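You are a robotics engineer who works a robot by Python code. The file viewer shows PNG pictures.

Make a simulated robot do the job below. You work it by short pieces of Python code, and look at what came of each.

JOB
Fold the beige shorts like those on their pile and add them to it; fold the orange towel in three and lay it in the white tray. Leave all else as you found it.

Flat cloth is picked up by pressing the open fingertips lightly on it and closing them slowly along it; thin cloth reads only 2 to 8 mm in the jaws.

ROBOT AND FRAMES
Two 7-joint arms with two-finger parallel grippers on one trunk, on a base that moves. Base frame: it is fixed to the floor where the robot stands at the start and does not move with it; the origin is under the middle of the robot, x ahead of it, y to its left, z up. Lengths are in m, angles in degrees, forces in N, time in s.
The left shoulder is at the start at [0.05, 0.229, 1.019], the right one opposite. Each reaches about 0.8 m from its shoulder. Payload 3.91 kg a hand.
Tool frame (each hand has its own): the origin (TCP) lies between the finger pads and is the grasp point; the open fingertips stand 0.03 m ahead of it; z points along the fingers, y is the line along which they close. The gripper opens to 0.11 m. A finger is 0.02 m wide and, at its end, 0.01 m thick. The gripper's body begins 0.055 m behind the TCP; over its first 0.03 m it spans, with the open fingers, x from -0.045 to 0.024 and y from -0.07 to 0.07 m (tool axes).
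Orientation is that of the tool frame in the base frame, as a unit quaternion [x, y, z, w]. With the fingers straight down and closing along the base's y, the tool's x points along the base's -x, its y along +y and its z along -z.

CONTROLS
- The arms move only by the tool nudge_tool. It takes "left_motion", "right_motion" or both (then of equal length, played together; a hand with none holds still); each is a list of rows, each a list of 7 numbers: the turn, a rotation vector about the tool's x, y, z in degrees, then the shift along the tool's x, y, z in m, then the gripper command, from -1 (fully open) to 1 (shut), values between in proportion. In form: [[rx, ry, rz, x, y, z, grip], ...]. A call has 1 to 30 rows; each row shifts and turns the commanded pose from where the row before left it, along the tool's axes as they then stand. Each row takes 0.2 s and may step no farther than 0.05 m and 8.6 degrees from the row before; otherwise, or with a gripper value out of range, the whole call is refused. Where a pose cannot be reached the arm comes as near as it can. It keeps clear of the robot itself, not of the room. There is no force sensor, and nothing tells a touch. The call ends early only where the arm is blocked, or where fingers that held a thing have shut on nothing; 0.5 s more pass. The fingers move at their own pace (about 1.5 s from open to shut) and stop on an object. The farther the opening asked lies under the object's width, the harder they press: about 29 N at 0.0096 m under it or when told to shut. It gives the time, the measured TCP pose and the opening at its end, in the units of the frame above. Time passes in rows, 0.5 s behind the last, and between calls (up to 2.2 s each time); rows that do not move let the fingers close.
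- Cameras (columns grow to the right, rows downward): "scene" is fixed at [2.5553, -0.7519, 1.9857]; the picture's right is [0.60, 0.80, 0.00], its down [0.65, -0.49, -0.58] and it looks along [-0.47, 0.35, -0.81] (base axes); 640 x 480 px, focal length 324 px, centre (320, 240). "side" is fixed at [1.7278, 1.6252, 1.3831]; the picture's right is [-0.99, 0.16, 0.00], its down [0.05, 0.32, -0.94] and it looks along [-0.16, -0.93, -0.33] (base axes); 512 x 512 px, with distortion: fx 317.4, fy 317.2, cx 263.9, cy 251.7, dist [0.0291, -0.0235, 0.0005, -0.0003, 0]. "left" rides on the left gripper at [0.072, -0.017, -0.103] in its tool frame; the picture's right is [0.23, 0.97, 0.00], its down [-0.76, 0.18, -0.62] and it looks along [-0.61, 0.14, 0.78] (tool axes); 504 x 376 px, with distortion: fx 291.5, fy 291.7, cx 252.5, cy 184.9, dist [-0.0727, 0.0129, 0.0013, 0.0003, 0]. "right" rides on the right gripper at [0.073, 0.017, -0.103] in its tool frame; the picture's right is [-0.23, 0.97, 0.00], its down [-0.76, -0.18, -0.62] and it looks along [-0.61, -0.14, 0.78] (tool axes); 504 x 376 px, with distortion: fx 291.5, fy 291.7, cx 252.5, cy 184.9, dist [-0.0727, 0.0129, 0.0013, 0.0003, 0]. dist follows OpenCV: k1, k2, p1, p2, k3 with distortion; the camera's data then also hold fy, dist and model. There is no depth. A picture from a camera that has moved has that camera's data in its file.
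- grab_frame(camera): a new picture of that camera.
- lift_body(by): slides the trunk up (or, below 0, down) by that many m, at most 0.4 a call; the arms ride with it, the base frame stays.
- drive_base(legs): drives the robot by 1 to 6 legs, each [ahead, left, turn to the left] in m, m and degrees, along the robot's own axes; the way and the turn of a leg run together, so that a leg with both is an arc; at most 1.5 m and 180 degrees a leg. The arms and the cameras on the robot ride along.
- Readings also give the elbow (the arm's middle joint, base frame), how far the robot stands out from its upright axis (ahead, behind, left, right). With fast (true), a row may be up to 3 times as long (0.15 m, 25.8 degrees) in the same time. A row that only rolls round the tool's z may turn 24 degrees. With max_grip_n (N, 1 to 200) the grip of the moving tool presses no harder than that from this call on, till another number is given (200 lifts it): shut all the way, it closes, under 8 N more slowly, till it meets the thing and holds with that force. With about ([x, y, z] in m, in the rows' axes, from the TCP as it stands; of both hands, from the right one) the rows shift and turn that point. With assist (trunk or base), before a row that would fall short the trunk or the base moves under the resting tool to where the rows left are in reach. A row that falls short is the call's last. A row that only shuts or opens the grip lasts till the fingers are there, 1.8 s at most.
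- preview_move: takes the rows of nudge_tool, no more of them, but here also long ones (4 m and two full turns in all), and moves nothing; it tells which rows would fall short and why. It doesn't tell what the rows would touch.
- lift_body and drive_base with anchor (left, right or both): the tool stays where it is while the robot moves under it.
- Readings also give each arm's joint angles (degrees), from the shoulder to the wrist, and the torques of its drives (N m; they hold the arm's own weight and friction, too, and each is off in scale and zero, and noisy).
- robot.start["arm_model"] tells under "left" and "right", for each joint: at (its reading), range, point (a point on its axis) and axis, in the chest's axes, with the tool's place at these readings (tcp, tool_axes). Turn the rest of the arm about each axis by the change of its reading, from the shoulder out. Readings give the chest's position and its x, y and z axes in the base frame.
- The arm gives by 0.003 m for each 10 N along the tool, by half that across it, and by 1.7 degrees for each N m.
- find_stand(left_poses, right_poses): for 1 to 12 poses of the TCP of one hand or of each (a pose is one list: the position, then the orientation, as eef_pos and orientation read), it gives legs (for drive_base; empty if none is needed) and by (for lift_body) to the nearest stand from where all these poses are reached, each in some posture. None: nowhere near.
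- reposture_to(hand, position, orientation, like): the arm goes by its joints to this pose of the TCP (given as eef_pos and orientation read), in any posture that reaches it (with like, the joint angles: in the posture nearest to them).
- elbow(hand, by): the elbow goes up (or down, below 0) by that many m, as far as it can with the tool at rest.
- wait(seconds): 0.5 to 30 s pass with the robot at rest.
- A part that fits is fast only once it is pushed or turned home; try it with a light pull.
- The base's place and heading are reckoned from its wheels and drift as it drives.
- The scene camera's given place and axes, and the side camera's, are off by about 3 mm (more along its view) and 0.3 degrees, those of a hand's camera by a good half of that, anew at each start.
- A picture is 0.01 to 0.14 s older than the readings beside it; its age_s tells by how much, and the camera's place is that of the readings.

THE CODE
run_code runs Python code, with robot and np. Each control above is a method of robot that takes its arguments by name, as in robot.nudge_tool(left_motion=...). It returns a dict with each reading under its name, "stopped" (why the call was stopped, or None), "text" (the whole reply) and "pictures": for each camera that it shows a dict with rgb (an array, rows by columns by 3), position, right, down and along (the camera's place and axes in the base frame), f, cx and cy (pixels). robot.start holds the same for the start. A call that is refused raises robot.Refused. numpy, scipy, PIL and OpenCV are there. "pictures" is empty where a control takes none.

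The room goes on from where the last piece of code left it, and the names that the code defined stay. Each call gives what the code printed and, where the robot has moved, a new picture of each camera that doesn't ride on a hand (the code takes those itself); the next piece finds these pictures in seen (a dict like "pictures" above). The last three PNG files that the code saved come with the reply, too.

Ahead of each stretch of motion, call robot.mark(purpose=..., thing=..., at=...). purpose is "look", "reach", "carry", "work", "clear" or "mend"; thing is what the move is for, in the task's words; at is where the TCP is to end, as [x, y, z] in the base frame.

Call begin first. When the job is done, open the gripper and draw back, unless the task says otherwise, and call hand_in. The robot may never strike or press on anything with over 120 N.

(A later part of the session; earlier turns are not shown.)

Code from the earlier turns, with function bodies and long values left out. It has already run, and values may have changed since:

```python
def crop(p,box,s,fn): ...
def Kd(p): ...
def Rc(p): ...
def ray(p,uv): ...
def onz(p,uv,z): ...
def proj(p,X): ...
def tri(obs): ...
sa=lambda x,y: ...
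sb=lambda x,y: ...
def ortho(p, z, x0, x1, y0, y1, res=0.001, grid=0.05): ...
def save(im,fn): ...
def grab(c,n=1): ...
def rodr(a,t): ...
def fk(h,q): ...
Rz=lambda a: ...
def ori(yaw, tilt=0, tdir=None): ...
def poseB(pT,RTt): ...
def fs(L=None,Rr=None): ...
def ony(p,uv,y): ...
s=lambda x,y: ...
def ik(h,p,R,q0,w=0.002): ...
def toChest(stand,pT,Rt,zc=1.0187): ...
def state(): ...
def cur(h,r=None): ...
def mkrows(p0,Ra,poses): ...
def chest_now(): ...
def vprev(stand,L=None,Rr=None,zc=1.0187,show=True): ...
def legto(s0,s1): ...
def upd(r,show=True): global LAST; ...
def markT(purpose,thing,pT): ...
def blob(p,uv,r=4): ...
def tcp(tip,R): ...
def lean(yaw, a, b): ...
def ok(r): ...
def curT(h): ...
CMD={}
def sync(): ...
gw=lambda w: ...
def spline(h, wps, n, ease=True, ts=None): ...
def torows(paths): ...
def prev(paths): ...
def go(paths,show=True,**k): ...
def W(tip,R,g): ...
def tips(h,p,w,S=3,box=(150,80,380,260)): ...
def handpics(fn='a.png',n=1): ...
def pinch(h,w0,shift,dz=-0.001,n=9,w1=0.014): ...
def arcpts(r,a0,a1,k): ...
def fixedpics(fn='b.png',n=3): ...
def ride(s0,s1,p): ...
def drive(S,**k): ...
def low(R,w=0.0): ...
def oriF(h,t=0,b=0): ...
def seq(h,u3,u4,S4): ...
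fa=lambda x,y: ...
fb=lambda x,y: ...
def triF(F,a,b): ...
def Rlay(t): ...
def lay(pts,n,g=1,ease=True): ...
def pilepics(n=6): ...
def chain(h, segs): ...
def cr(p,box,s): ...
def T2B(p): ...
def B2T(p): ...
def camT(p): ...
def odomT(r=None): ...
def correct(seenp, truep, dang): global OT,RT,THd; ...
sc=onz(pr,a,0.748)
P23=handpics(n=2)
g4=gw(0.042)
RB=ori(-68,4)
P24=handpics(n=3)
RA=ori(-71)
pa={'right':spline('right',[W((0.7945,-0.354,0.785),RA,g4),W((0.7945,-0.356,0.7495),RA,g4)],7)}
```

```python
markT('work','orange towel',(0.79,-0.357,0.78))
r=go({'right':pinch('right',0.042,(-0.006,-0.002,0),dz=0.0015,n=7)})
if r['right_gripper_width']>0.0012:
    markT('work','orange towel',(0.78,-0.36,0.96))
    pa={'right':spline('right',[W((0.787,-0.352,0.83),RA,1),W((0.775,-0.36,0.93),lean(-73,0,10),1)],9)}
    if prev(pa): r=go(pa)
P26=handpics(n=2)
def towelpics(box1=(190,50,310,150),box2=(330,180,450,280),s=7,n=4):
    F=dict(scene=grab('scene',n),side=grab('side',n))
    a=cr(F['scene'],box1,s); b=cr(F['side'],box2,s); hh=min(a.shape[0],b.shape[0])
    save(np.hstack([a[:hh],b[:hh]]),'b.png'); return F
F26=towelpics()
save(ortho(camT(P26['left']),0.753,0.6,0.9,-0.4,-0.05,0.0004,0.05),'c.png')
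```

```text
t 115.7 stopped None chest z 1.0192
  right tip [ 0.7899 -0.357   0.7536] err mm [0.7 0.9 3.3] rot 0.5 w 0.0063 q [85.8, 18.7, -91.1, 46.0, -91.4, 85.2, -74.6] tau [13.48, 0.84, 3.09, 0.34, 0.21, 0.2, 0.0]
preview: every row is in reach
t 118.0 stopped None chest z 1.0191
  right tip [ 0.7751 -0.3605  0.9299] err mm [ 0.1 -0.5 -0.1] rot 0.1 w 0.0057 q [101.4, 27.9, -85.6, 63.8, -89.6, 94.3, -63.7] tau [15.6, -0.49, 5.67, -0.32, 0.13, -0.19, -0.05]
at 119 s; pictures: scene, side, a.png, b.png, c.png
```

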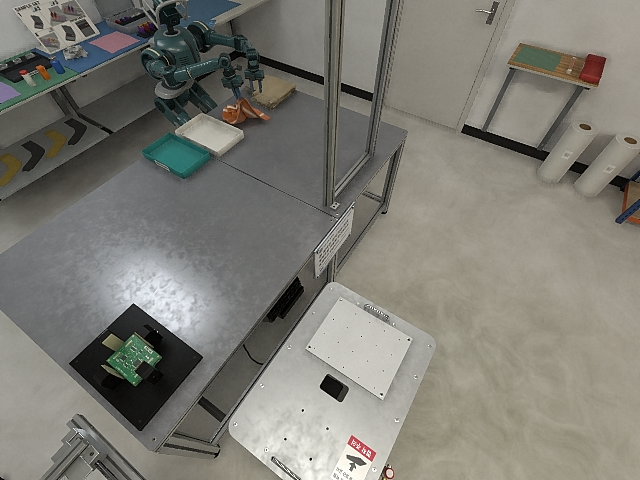

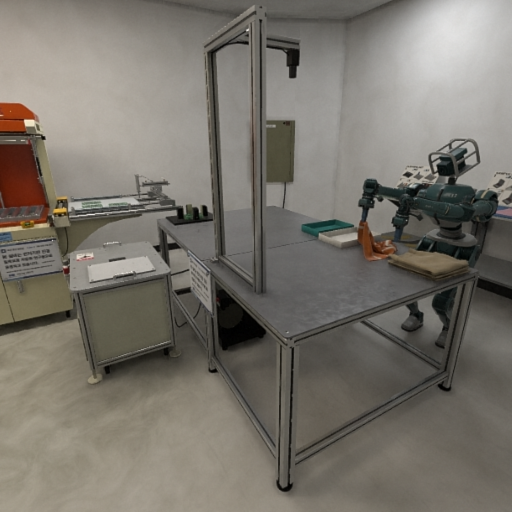

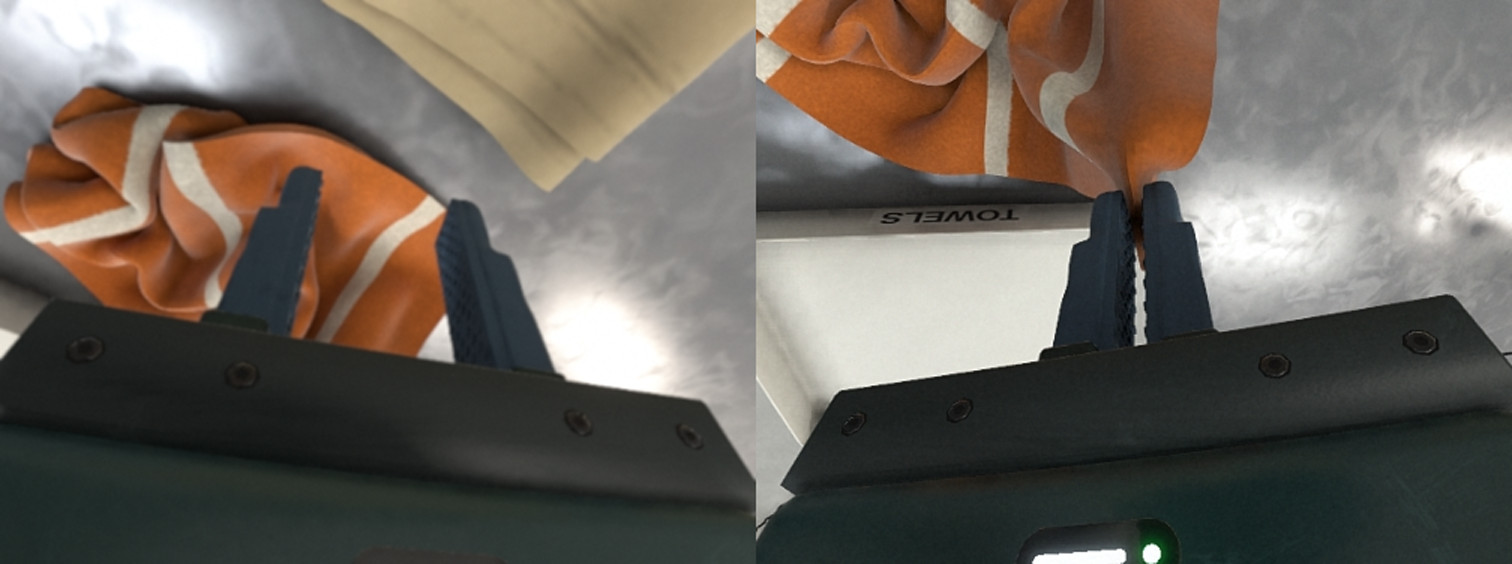

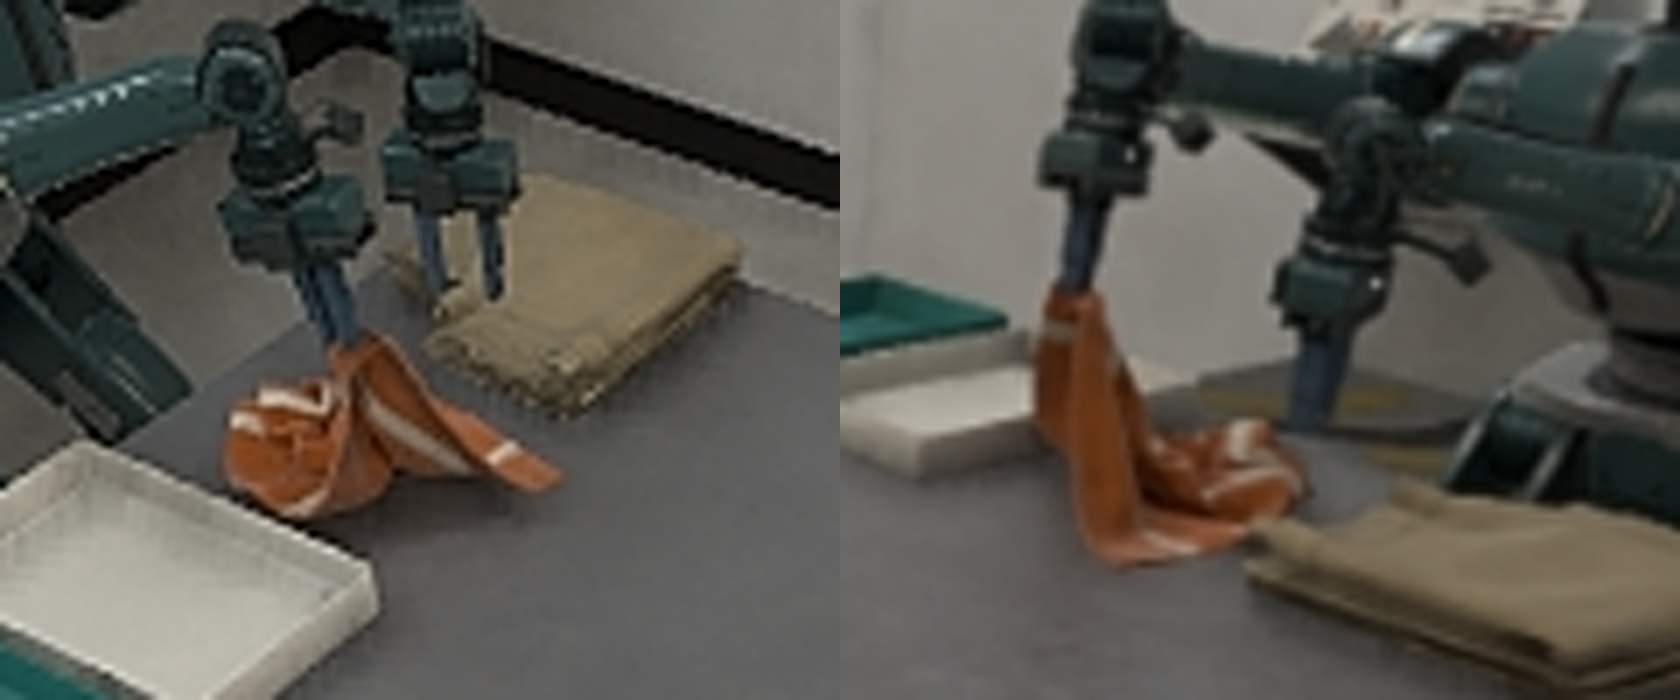

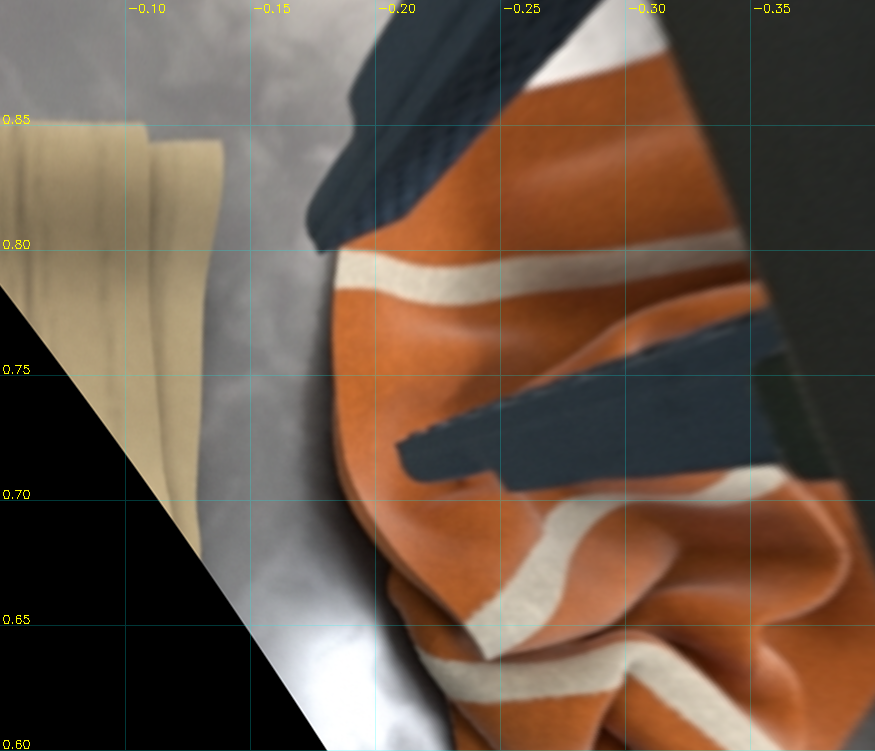

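```python
pS=camT(F26['scene'])
print([onz(pS,(190+x/7-.5,50+y/7-.5),0.757).round(3) for x,y in [(565,477),(535,494),(512,445)]])
markT('reach','orange towel',(0.82,-0.21,0.78))
RB=ori(-6,32)
pa={'left':spline('left',[W((0.775,-0.18,0.85),lean(-30,18,8),g4),W((0.81,-0.205,0.81),RB,g4)],12)}
pb={'left':pa['left']+[W((0.84,-0.215,0.755),RB,g4)]}
prev(pb)
if prev(pa): r=go(pa)
P27=handpics(n=2)
save(ortho(camT(P27['left']),0.753,0.72,0.95,-0.35,-0.1,0.0003,0.025),'c.png')
```

```text
[array([ 0.861, -0.206,  0.757]), array([ 0.854, -0.241,  0.757]), array([ 0.788, -0.192,  0.757])]
too long left 0.06344288770224761 7.733204317576614
preview: every row is in reach
preview: every row is in reach
t 121.3 stopped None chest z 1.0195
  left tip [ 0.8106 -0.205   0.8097] err mm [ 0.6  0.  -0.3] rot 0.2 w 0.0421 q [82.8, 1.2, -81.2, 55.9, 57.5, -69.2, 44.3] tau [15.6, -1.39, 5.77, 1.84, -0.13, 0.3, 0.04]
at 122 s; pictures: scene, side, a.png, c.png
```

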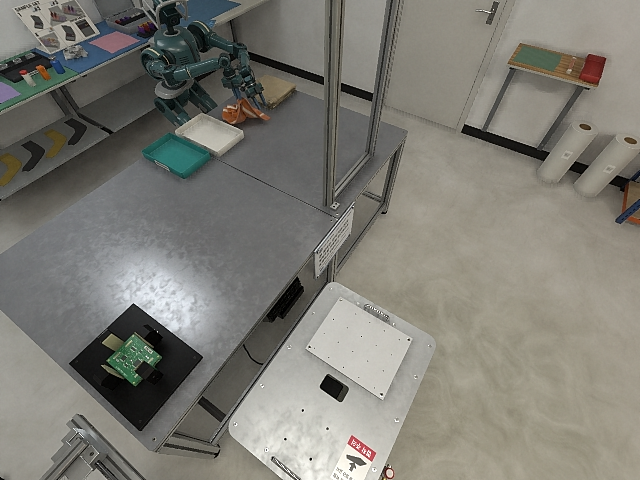

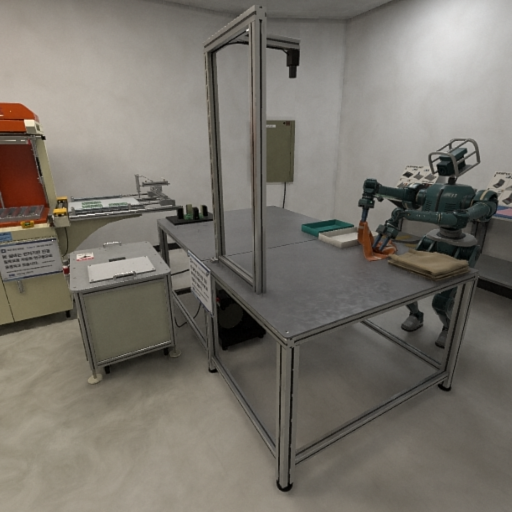

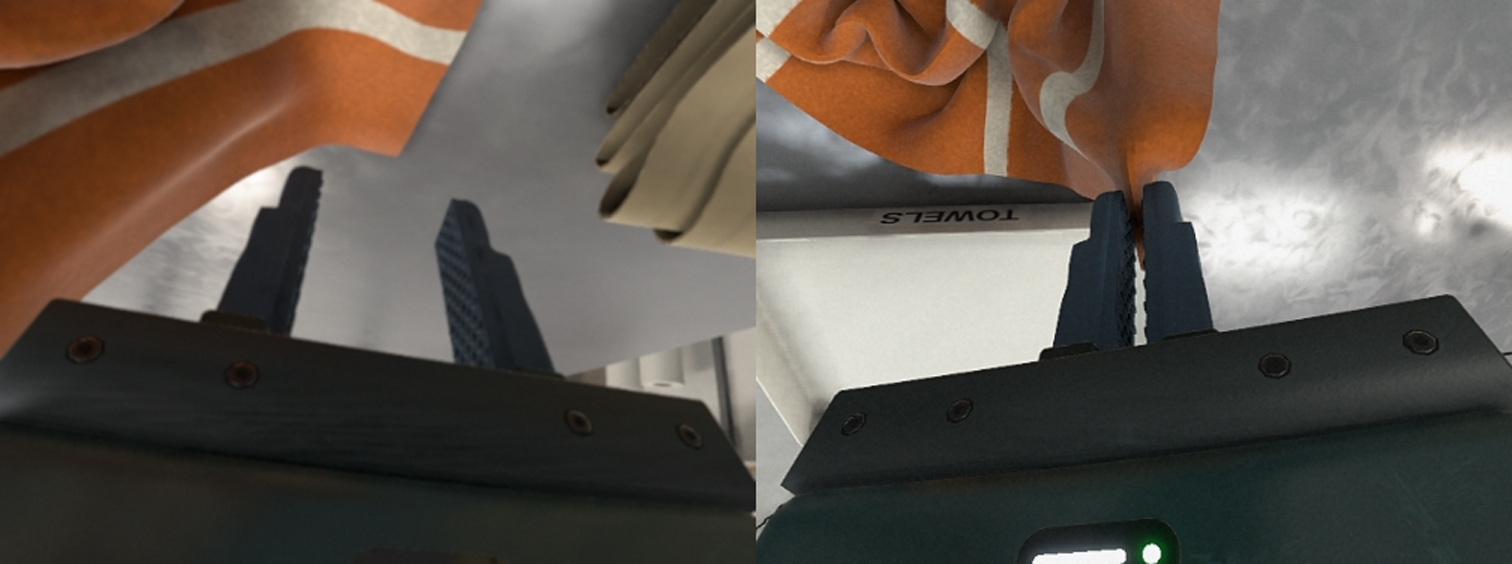

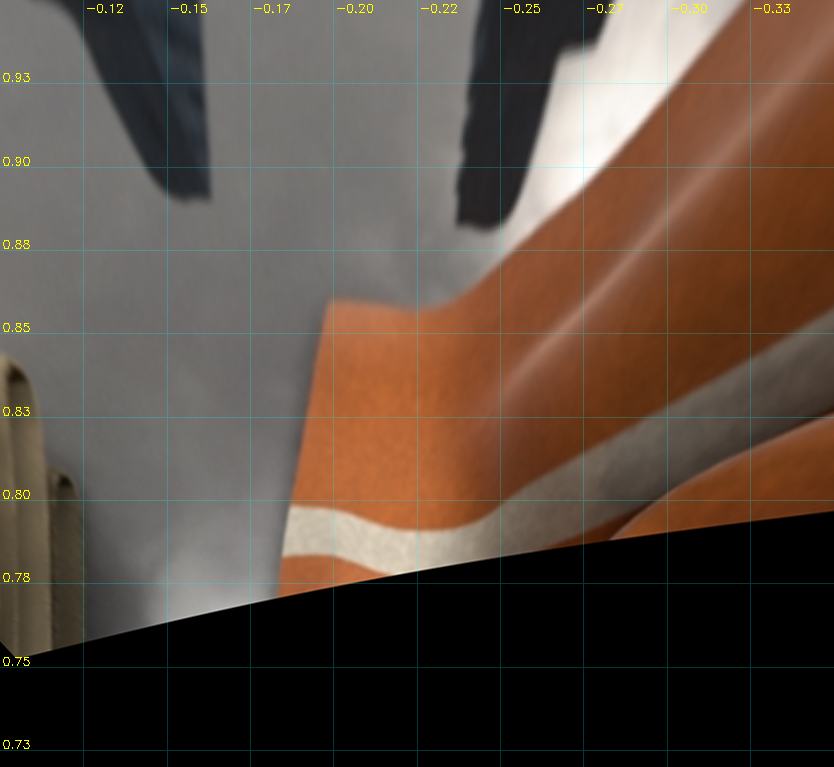

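```python
markT('reach','orange towel',(0.826,-0.222,0.78))
RB=ori(-10,32)
pa={'left':spline('left',[W((0.836,-0.222,0.778),RB,g4),W((0.841,-0.225,0.7545),RB,g4)],6),
    'right':spline('right',[W((0.78,-0.37,0.91),lean(-74,0,12),1)],6)}
if prev(pa): r=go(pa)
P28=handpics()
```

```text
preview: every row is in reach
t 123.2 stopped None chest z 1.0195
  left tip [ 0.8408 -0.2252  0.7549] err mm [-0.2 -0.2  0.4] rot 0.3 w 0.0421 q [78.6, -10.0, -80.2, 32.8, 58.6, -58.3, 29.7] tau [15.09, -1.47, 3.24, 2.47, -0.11, 0.11, 0.08]
  right tip [ 0.78   -0.3702  0.9095] err mm [ 0.1 -0.3 -0.4] rot 0.3 w 0.0057 q [100.2, 30.8, -87.7, 67.2, -90.2, 89.9, -62.3] tau [15.3, -0.2, 5.26, -0.58, -0.11, -0.31, 0.07]
at 124 s; pictures: scene, side, a.png
```

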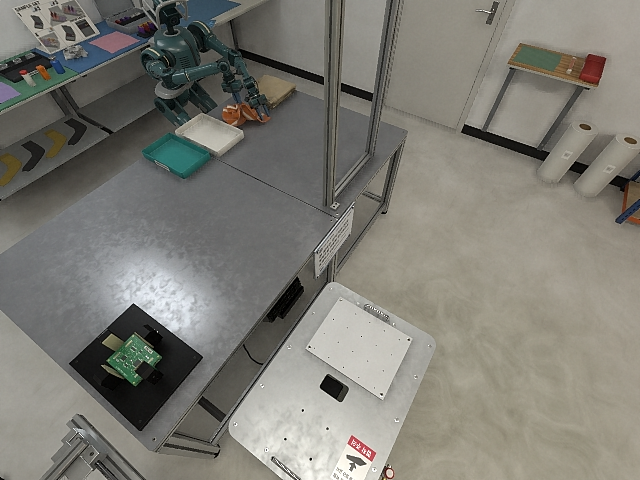

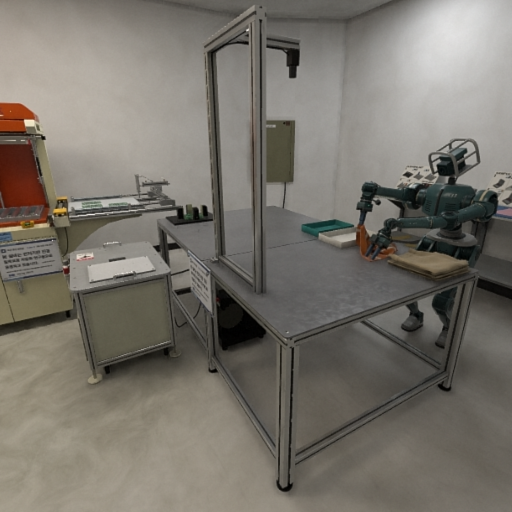

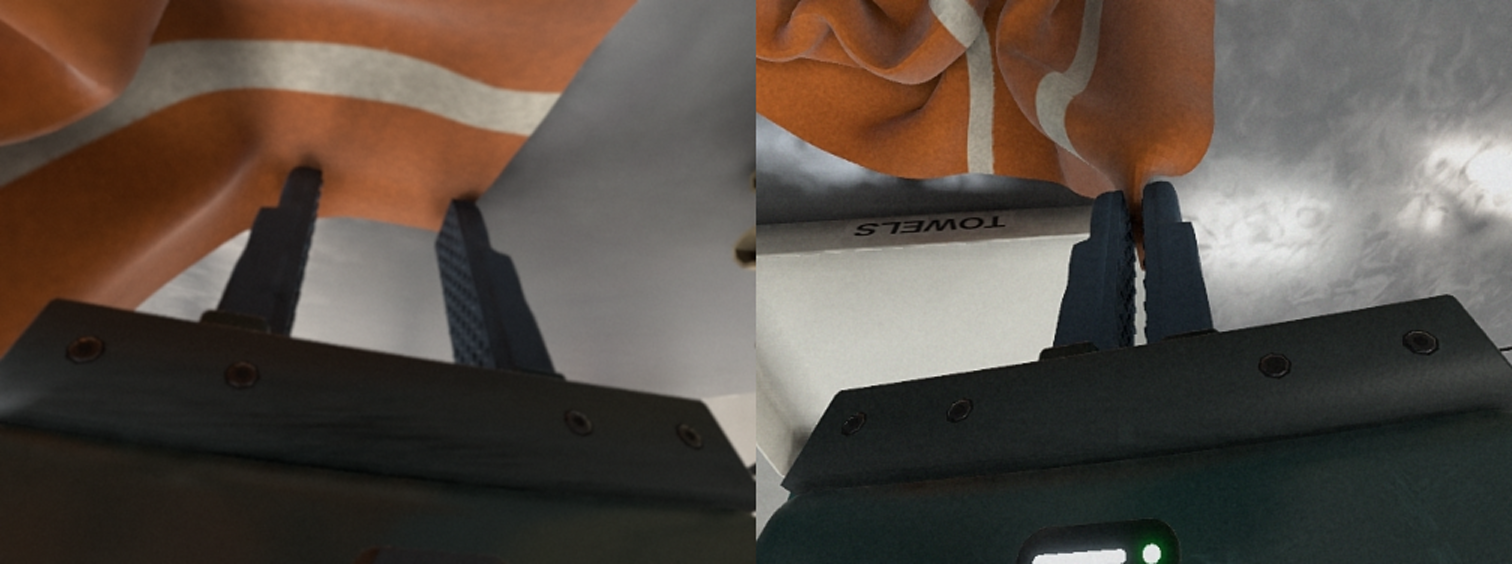

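```python
markT('work','orange towel',(0.826,-0.222,0.78))
r=go({'left':pinch('left',0.042,(0,-0.004,0),dz=-0.0017,n=7)})
def RLt(t,yaw=0): return ori(yaw,t)
def RRt(t,yaw=0): return Rz(yaw)@lean(-90,0,t)
if r['left_gripper_width']>0.002:
    markT('carry','orange towel',(0.68,-0.39,1.33))
    pa={'left':spline('left',[W((0.80,-0.205,0.86),RLt(35,-6),1),W((0.73,-0.18,1.05),RLt(48),1),W((0.70,-0.175,1.31),RLt(65),1)],20,ts=np.array([0,0.22,0.57,1])),
        'right':spline('right',[W((0.775,-0.385,0.935),RRt(22,10),1),W((0.73,-0.39,1.055),RRt(42,2),1),W((0.70,-0.39,1.31),RRt(62),1)],20,ts=np.array([0,0.22,0.57,1]))}
    if prev(pa): r=go(pa)
P29=handpics(); F29=towelpics((160,0,320,150),(310,130,470,280),5)
```

```text
t 141.0 stopped None chest z 1.0195
  left tip [ 0.8413 -0.2288  0.7544] err mm [ 0.2 -0.1  0.7] rot 0.2 w 0.0058 q [78.5, -10.8, -80.0, 31.8, 58.4, -58.1, 29.8] tau [15.03, -2.19, 3.48, 1.79, 0.08, 0.2, -0.01]
preview: every row is in reach
t 145.6 stopped None chest z 1.0192
  left tip [ 0.7007 -0.1757  1.3103] err mm [ 0.8 -0.7  0.4] rot 0.3 w 0.0056 q [126.0, 6.2, -63.2, 65.2, 58.5, -91.9, 47.2] tau [11.93, 2.8, 4.47, -0.97, -0.71, 0.62, 0.1]
  right tip [ 0.7001 -0.39    1.3107] err mm [0.1 0.1 0.6] rot 0.3 w 0.0056 q [135.1, 33.7, -76.3, 80.7, -109.1, 96.3, -41.8] tau [10.52, -0.43, 3.79, -1.63, -0.85, -0.82, 0.03]
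at 151 s; pictures: scene, side, a.png, b.png
```

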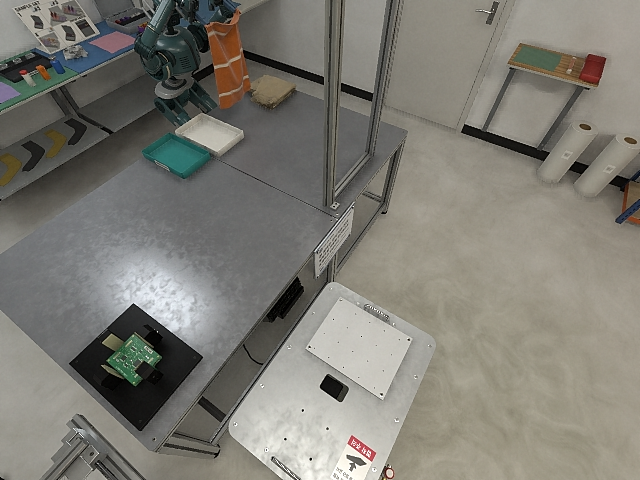

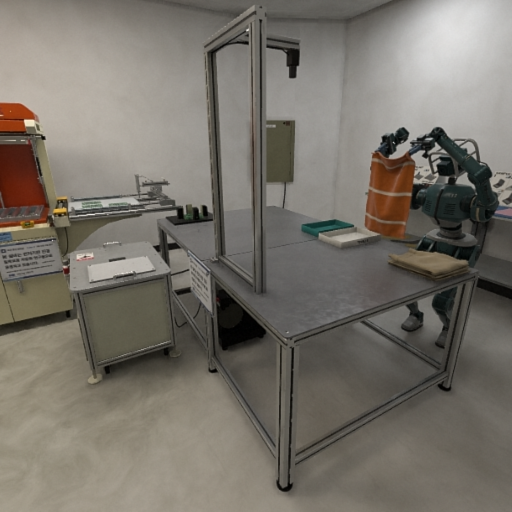

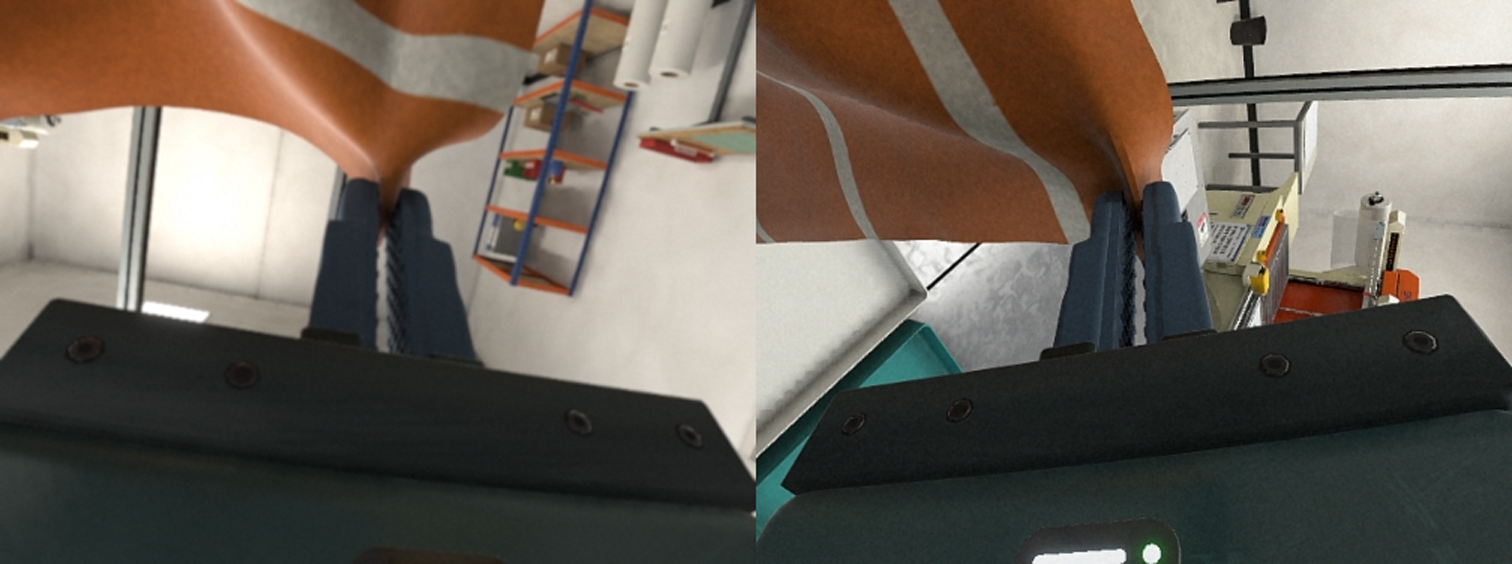

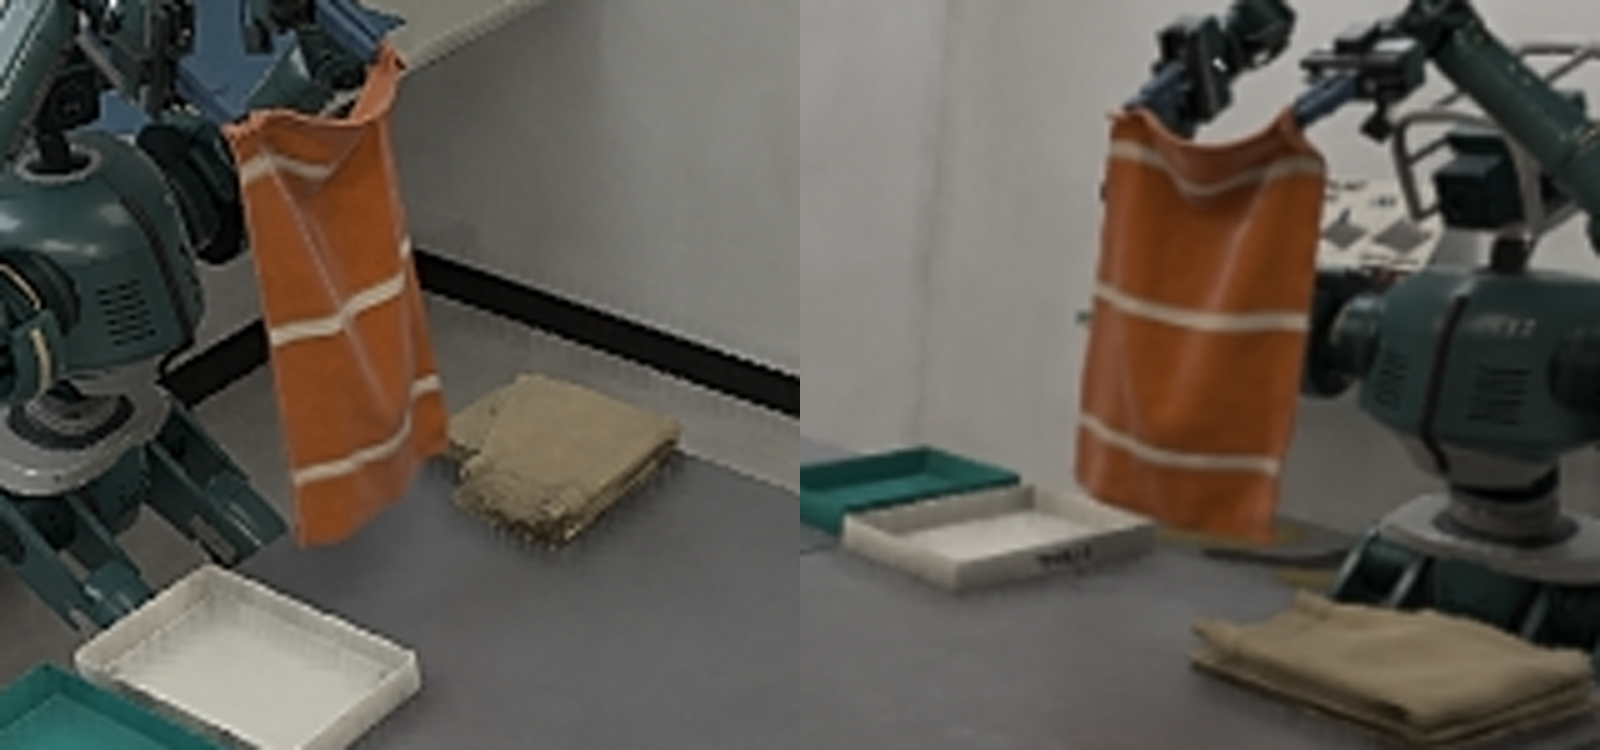

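```python
def triB(F,a,b,box1,box2,s):
    w=(box1[2]-box1[0])*s
    X,e=tri([(camT(F['scene']),(box1[0]+a[0]/s-.5,box1[1]+a[1]/s-.5)),(camT(F['side']),(box2[0]+(b[0]-w)/s-.5,box2[1]+b[1]/s-.5))]); return X.round(3),e
bx=((160,0,320,150),(310,130,470,280),5)
for n,a,b in [('BR',(300,546),(1076,480)),('BL',(450,450),(1273,543)),('s3R',(295,478),(1079,420)),('s3L',(440,382),(1278,467)),('s2R',(270,338),(1093,289)),('s2L',(410,243),(1307,322)),('s1R',(243,172),(1111,148)),('tipR',(232,122),(1130,108)),('tipL',(385,48),(1295,112)),('sag',(330,120),(1210,147))]:
    print(n,triB(F29,a,b,*bx))
```

```text
BR (array([ 0.681, -0.438,  0.883]), [0.0012, 0.0012])
BL (array([ 0.674, -0.159,  0.87 ]), [0.0038, 0.0038])
s3R (array([ 0.694, -0.429,  0.965]), [0.0019, 0.0019])
s3L (array([ 0.68 , -0.161,  0.959]), [0.0019, 0.0019])
s2R (array([ 0.704, -0.421,  1.123]), [0.0004, 0.0004])
s2L (array([ 0.671, -0.159,  1.116]), [0.001, 0.001])
s1R (array([ 0.714, -0.409,  1.283]), [0.0004, 0.0004])
tipR (array([ 0.704, -0.399,  1.324]), [0.0028, 0.0028])
tipL (array([ 0.71 , -0.181,  1.326]), [0.0028, 0.0028])
sag (array([ 0.711, -0.278,  1.289]), [0.0018, 0.0018])
at 151 s; pictures: none, as the robot has not moved
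```

```python
markT('carry','orange towel',(0.66,-1.38,1.33))
r=drive([(0.135,-0.45,0),(0.143,-1.17,0)])
P30=handpics(); F30=dict(scene=grab('scene',4),side=grab('side',4))
crop(F30['scene'],(0,0,260,260),4,'b.png'); crop(F30['side'],(250,120,430,260),6,'c.png')
```

```text
legs [[-0.023, -0.202, -7.4], [0.008, -0.72, 0.0]]
t 159.7 stopped None base [ 0.151 -1.164  0.3  ]
  left tip [ 0.7047 -1.16    1.3099] w 0.0056
  right tip [ 0.6781 -1.3728  1.3103] w 0.0056
at 160 s; pictures: scene, side, a.png, b.png, c.png
```

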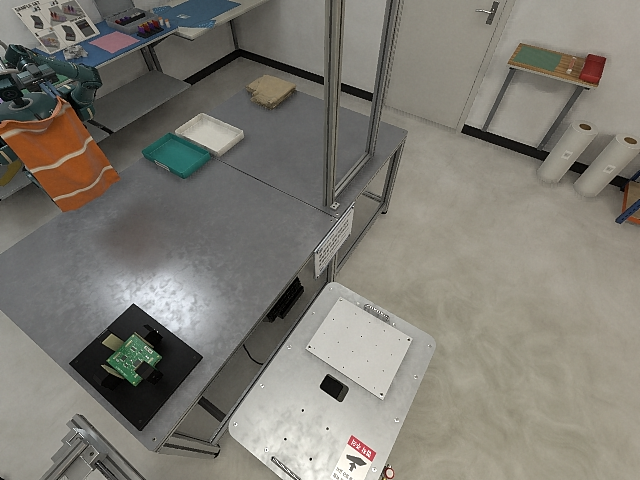

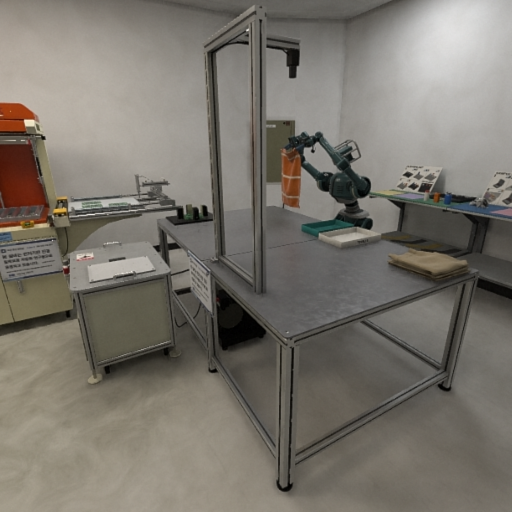

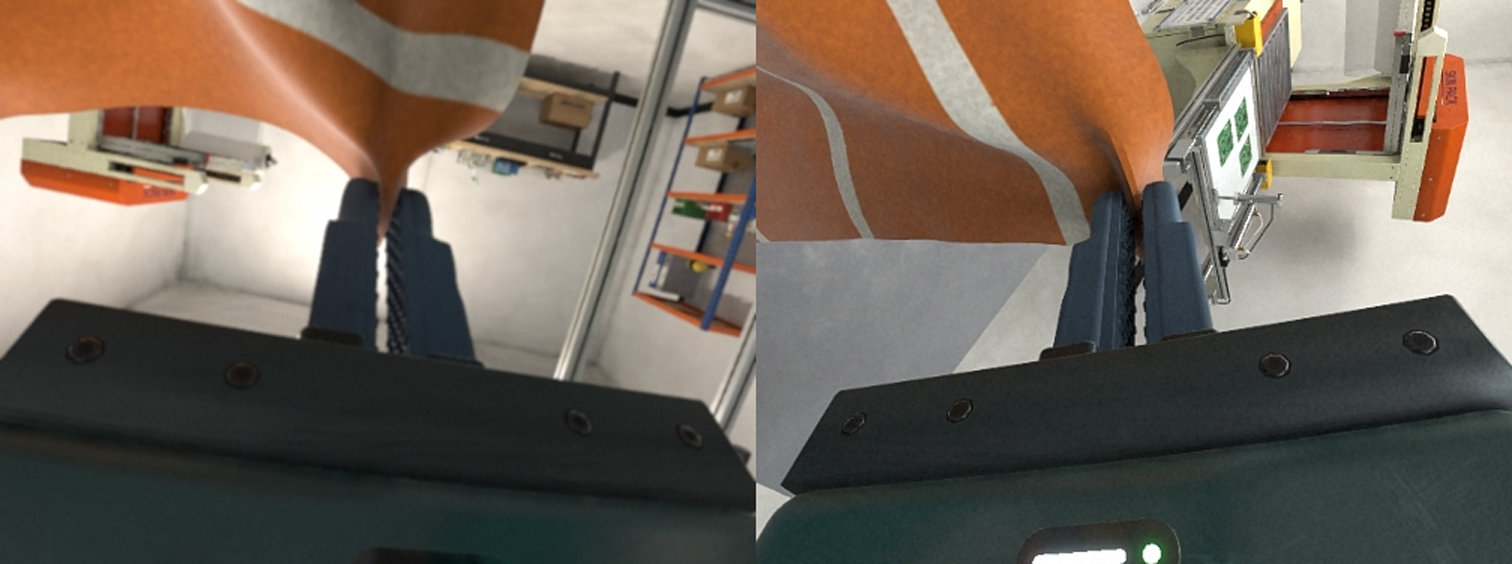

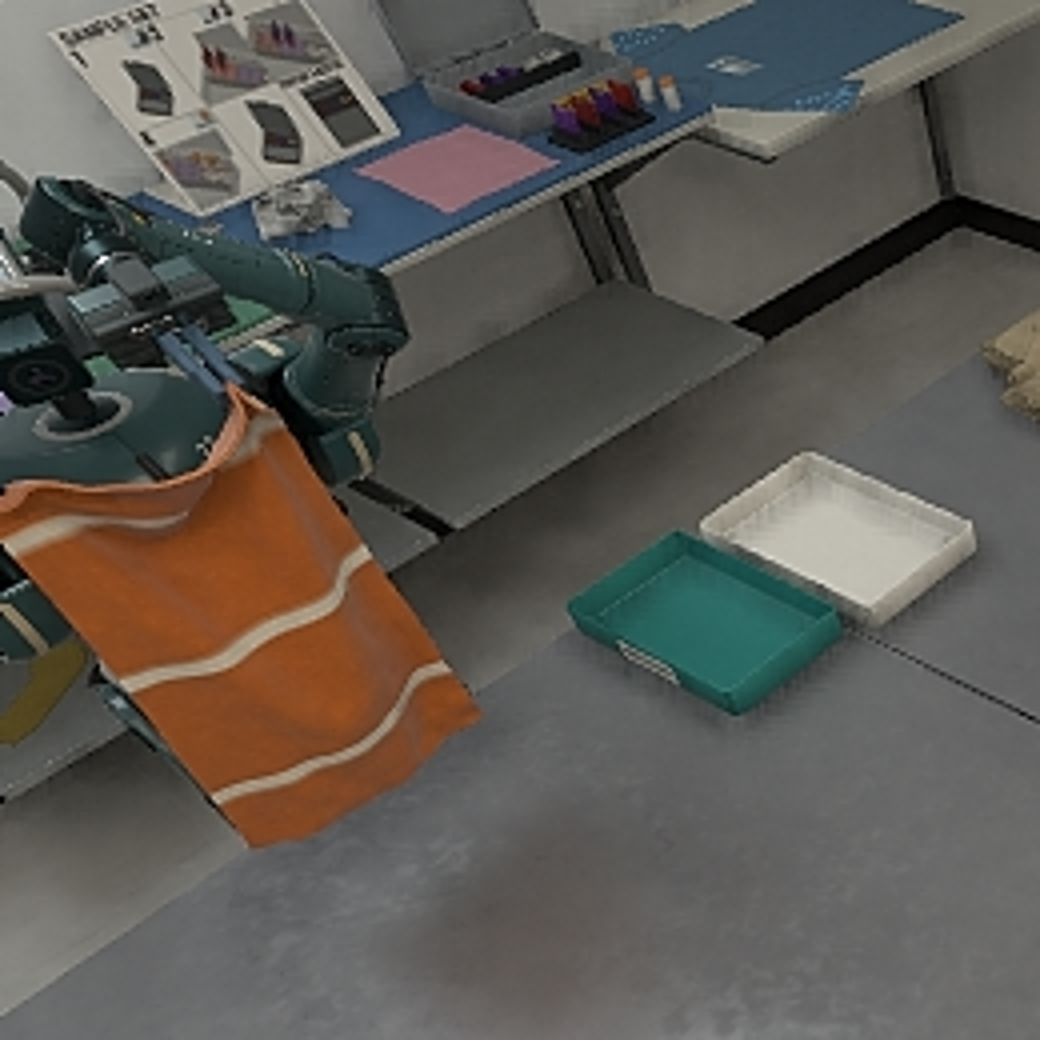

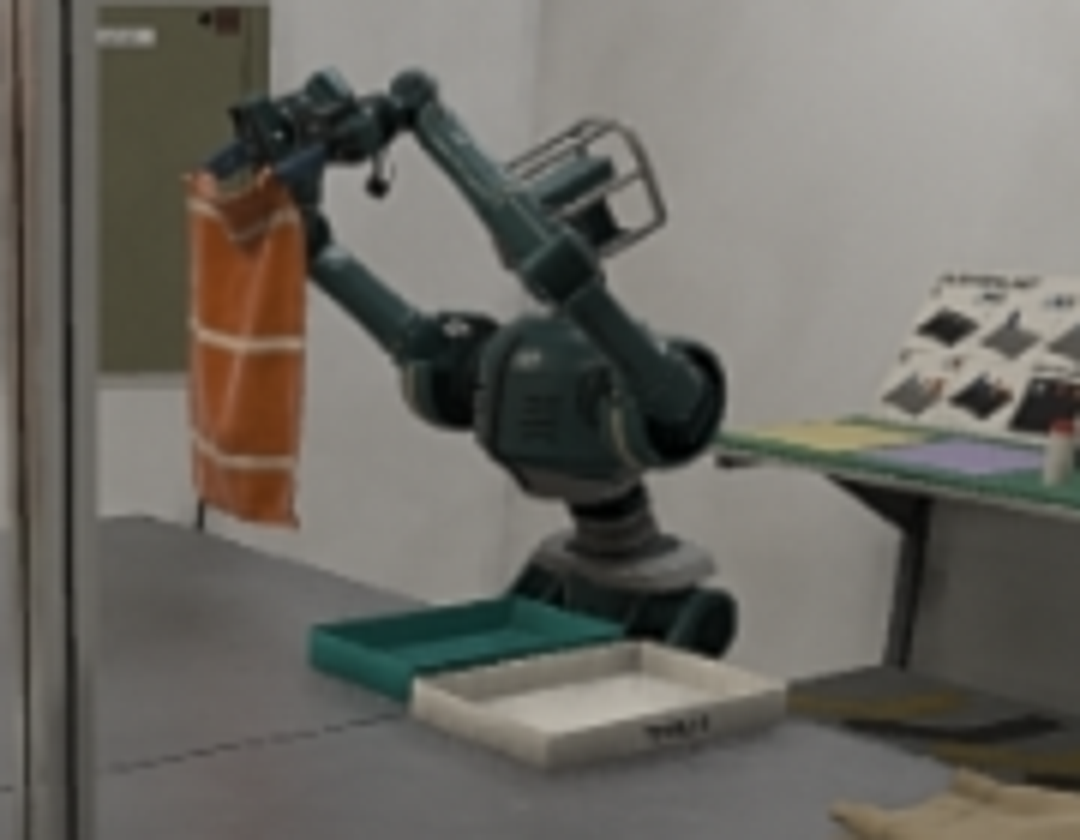

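```python
print(tri([(camT(F30['scene']),(232/4-.5,388/4-.5)),(camT(F30['side']),(250+270/6-.5,120+173/6-.5))]))
print('BL',tri([(camT(F30['scene']),(482/4-.5,715/4-.5)),(camT(F30['side']),(250+299/6-.5,120+528/6-.5))]),'BR',tri([(camT(F30['scene']),(250/4-.5,848/4-.5)),(camT(F30['side']),(250+194/6-.5,120+497/6-.5))]))
VL,VR=-1.07,-1.296
def tow(pts,n,g=1,ease=True,ts=None):
    # pts: u, height of the left tip, tilt left, tilt right, right's offsets (du,dh)
    return {'left':spline('left',[W((u,VL,0.752+h),RLt(tl),g) for u,h,tl,tr,du,dh in pts],n,ease,ts),
            'right':spline('right',[W((u+du,VR,0.752+h+dh),RRt(tr),g) for u,h,tl,tr,du,dh in pts],n,ease,ts)}
pa1=tow([(0.855,0.49,62,58,0,-0.013)],12)
sv=dict(CMD)
for h in pa1: CMD[h]=pa1[h][-1][:2]
pa2=tow([(0.83,0.455,60,55,0,-0.014),(0.78,0.437,56,50,0,-0.015),(0.73,0.41,52,44,0,-0.015),(0.60,0.285,36,26,0,-0.016),(0.49,0.168,18,6,0,-0.018)],18)
CMD.update(sv)
pa={h:pa1[h]+pa2[h] for h in pa1}
prev(pa)
```

```text
(array([ 0.71524885, -1.17110924,  1.32931874]), [0.0005, 0.0005])
BL (array([ 0.67393875, -1.13724332,  0.87590088]), [0.0002, 0.0002]) BR (array([ 0.652159  , -1.42064449,  0.878097  ]), [0.0087, 0.0087])
preview: every row is in reach
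at 160 s; pictures: scene, side
```

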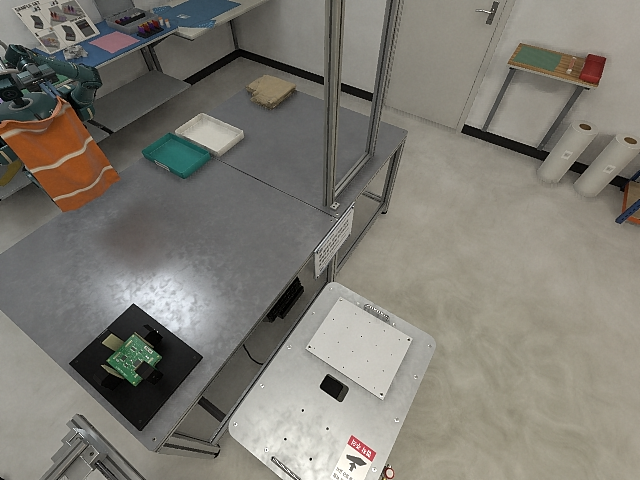

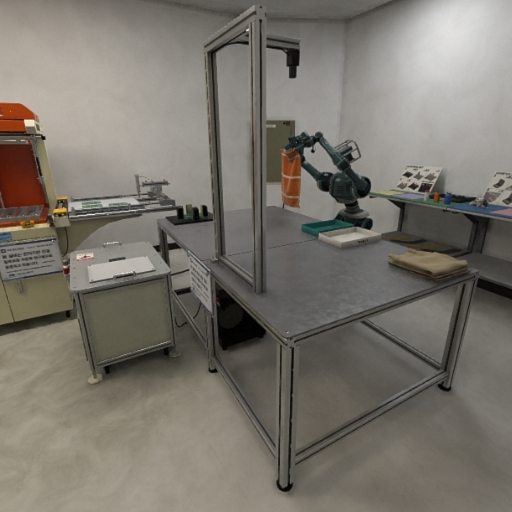

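```python
markT('work','orange towel',(0.495,-1.296,0.935))
pa1=tow([(0.868,0.475,62,58,0,-0.008)],12)
sv=dict(CMD)
for h in pa1: CMD[h]=pa1[h][-1][:2]
pa2=tow([(0.843,0.442,60,55,0,-0.009),(0.785,0.425,56,50,0,-0.01),(0.73,0.398,52,44,0,-0.011),(0.60,0.272,36,26,0,-0.013),(0.495,0.165,18,6,0,-0.015)],18)
CMD.update(sv)
pa={h:pa1[h]+pa2[h] for h in pa1}
if prev(pa): r=go(pa)
def tpics(z=0.755,n=6):
    F=dict(scene=grab('scene',n),side=grab('side',2))
    a=cr(F['scene'],(0,110,220,300),4); b=ortho(camT(F['scene']),z,0.42,0.42+0.76*0.65,-1.45,-0.9,0.00065,0.05)
    hh=min(a.shape[0],b.shape[0]); save(np.hstack([a[:hh],b[:hh]]),'b.png'); return F
P31=handpics(); F31=tpics()
```

```text
preview: every row is in reach
t 167.4 stopped None chest z 1.0187
  left tip [ 0.4951 -1.0709  0.9182] err mm [-0.  -0.9  1.2] rot 0.3 w 0.0056 q [104.8, 34.6, -79.9, 130.8, 93.2, -97.9, 96.3] tau [10.29, -1.33, 5.97, -1.45, -0.13, -0.17, 0.05]
  right tip [ 0.495  -1.2957  0.9025] err mm [0.1 0.3 0.5] rot 0.2 w 0.0053 q [102.2, 43.2, -81.2, 126.5, -78.4, 97.8, -5.3] tau [9.96, 0.38, 5.12, -1.41, -0.03, -0.09, -0.01]
at 167 s; pictures: scene, side, a.png, b.png
```

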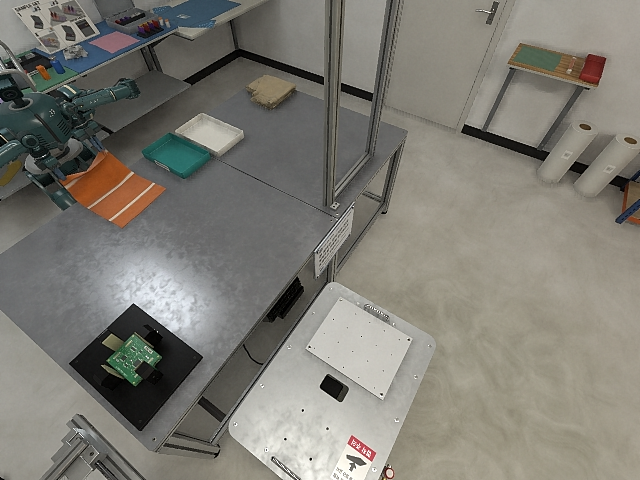

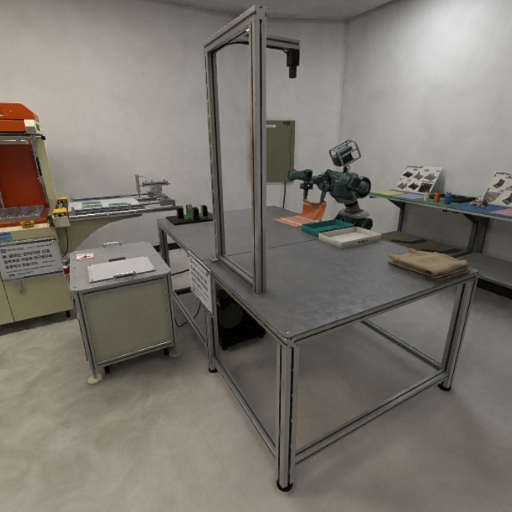

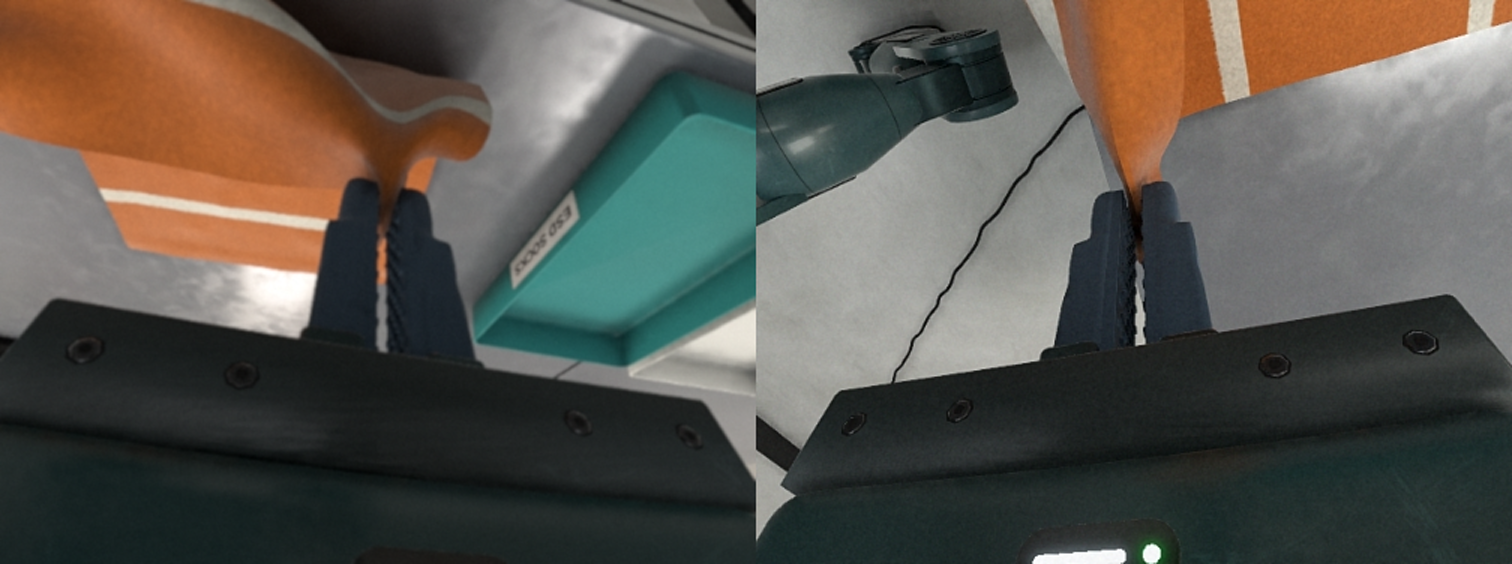

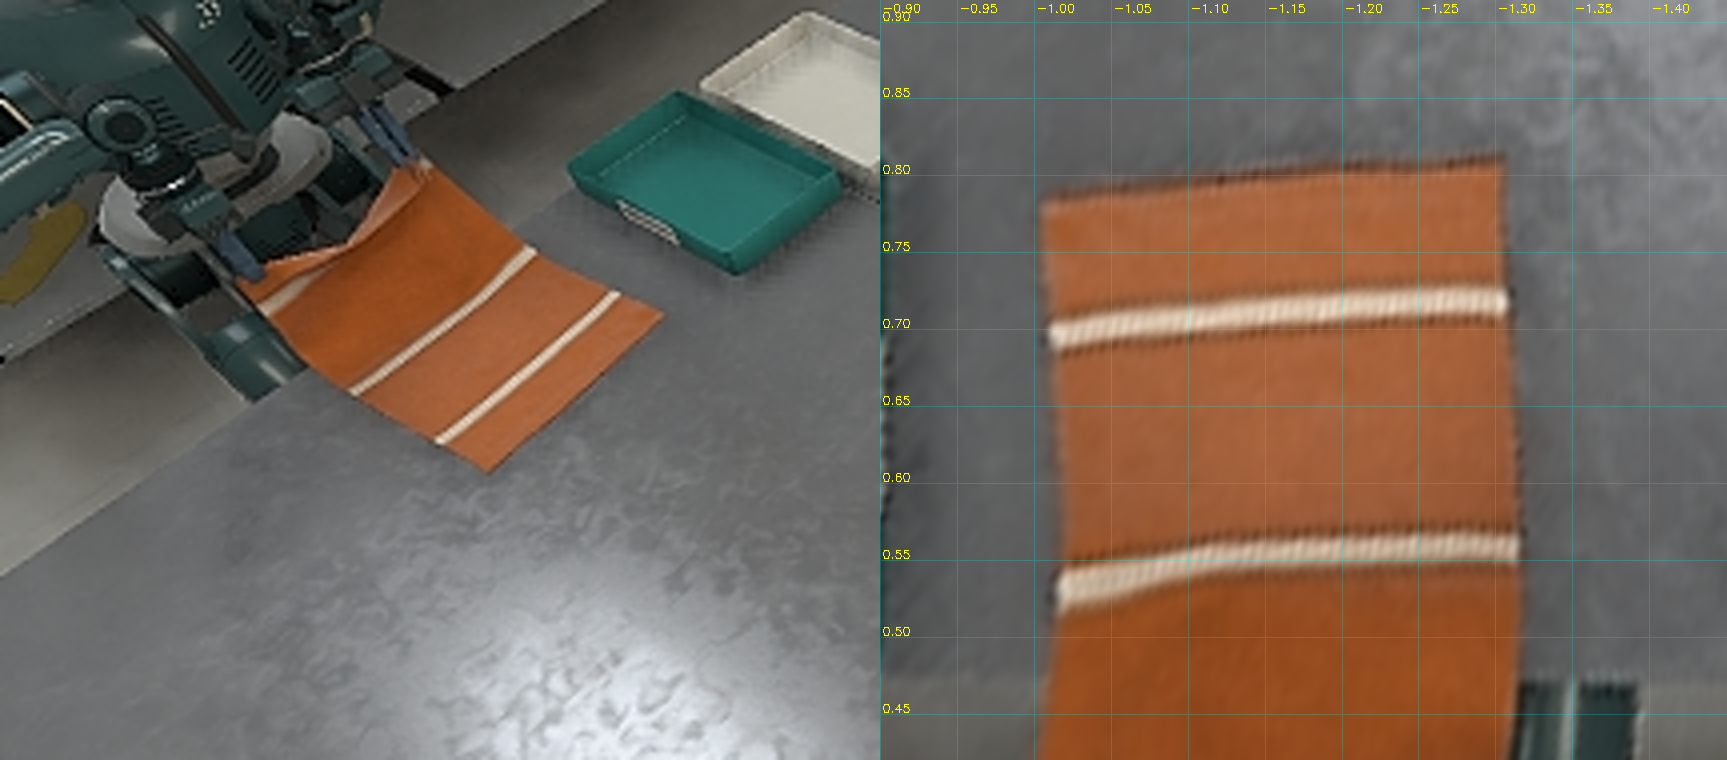

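```python
save(np.hstack([ortho(camT(P31[c]),0.753,0.42,0.88,-1.42,-0.92,0.0007,0.05) for c in ('left','right')]),'a.png')
pl=camT(P31['left']); pr=camT(P31['right'])
print('L cam far right corner',onz(pl,(129/1.5,249/1.5),0.753),'stripe',onz(pl,(101/1.5,195/1.5),0.753),onz(pl,(330/1.5,225/1.5),0.753))
print('R cam stripes',onz(pr,((1238-756)/1.5,100/1.5),0.755),onz(pr,((1480-756)/1.5,33/1.5),0.755))
```

```text
L cam far right corner [ 0.8192533 -1.2957485  0.753    ] stripe [ 0.73250759 -1.30150043  0.753     ] [ 0.71128162 -1.08247215  0.753     ]
R cam stripes [ 0.57405061 -1.31919223  0.755     ] [ 0.73674481 -1.3134237   0.755     ]
at 167 s; pictures: a.png
```

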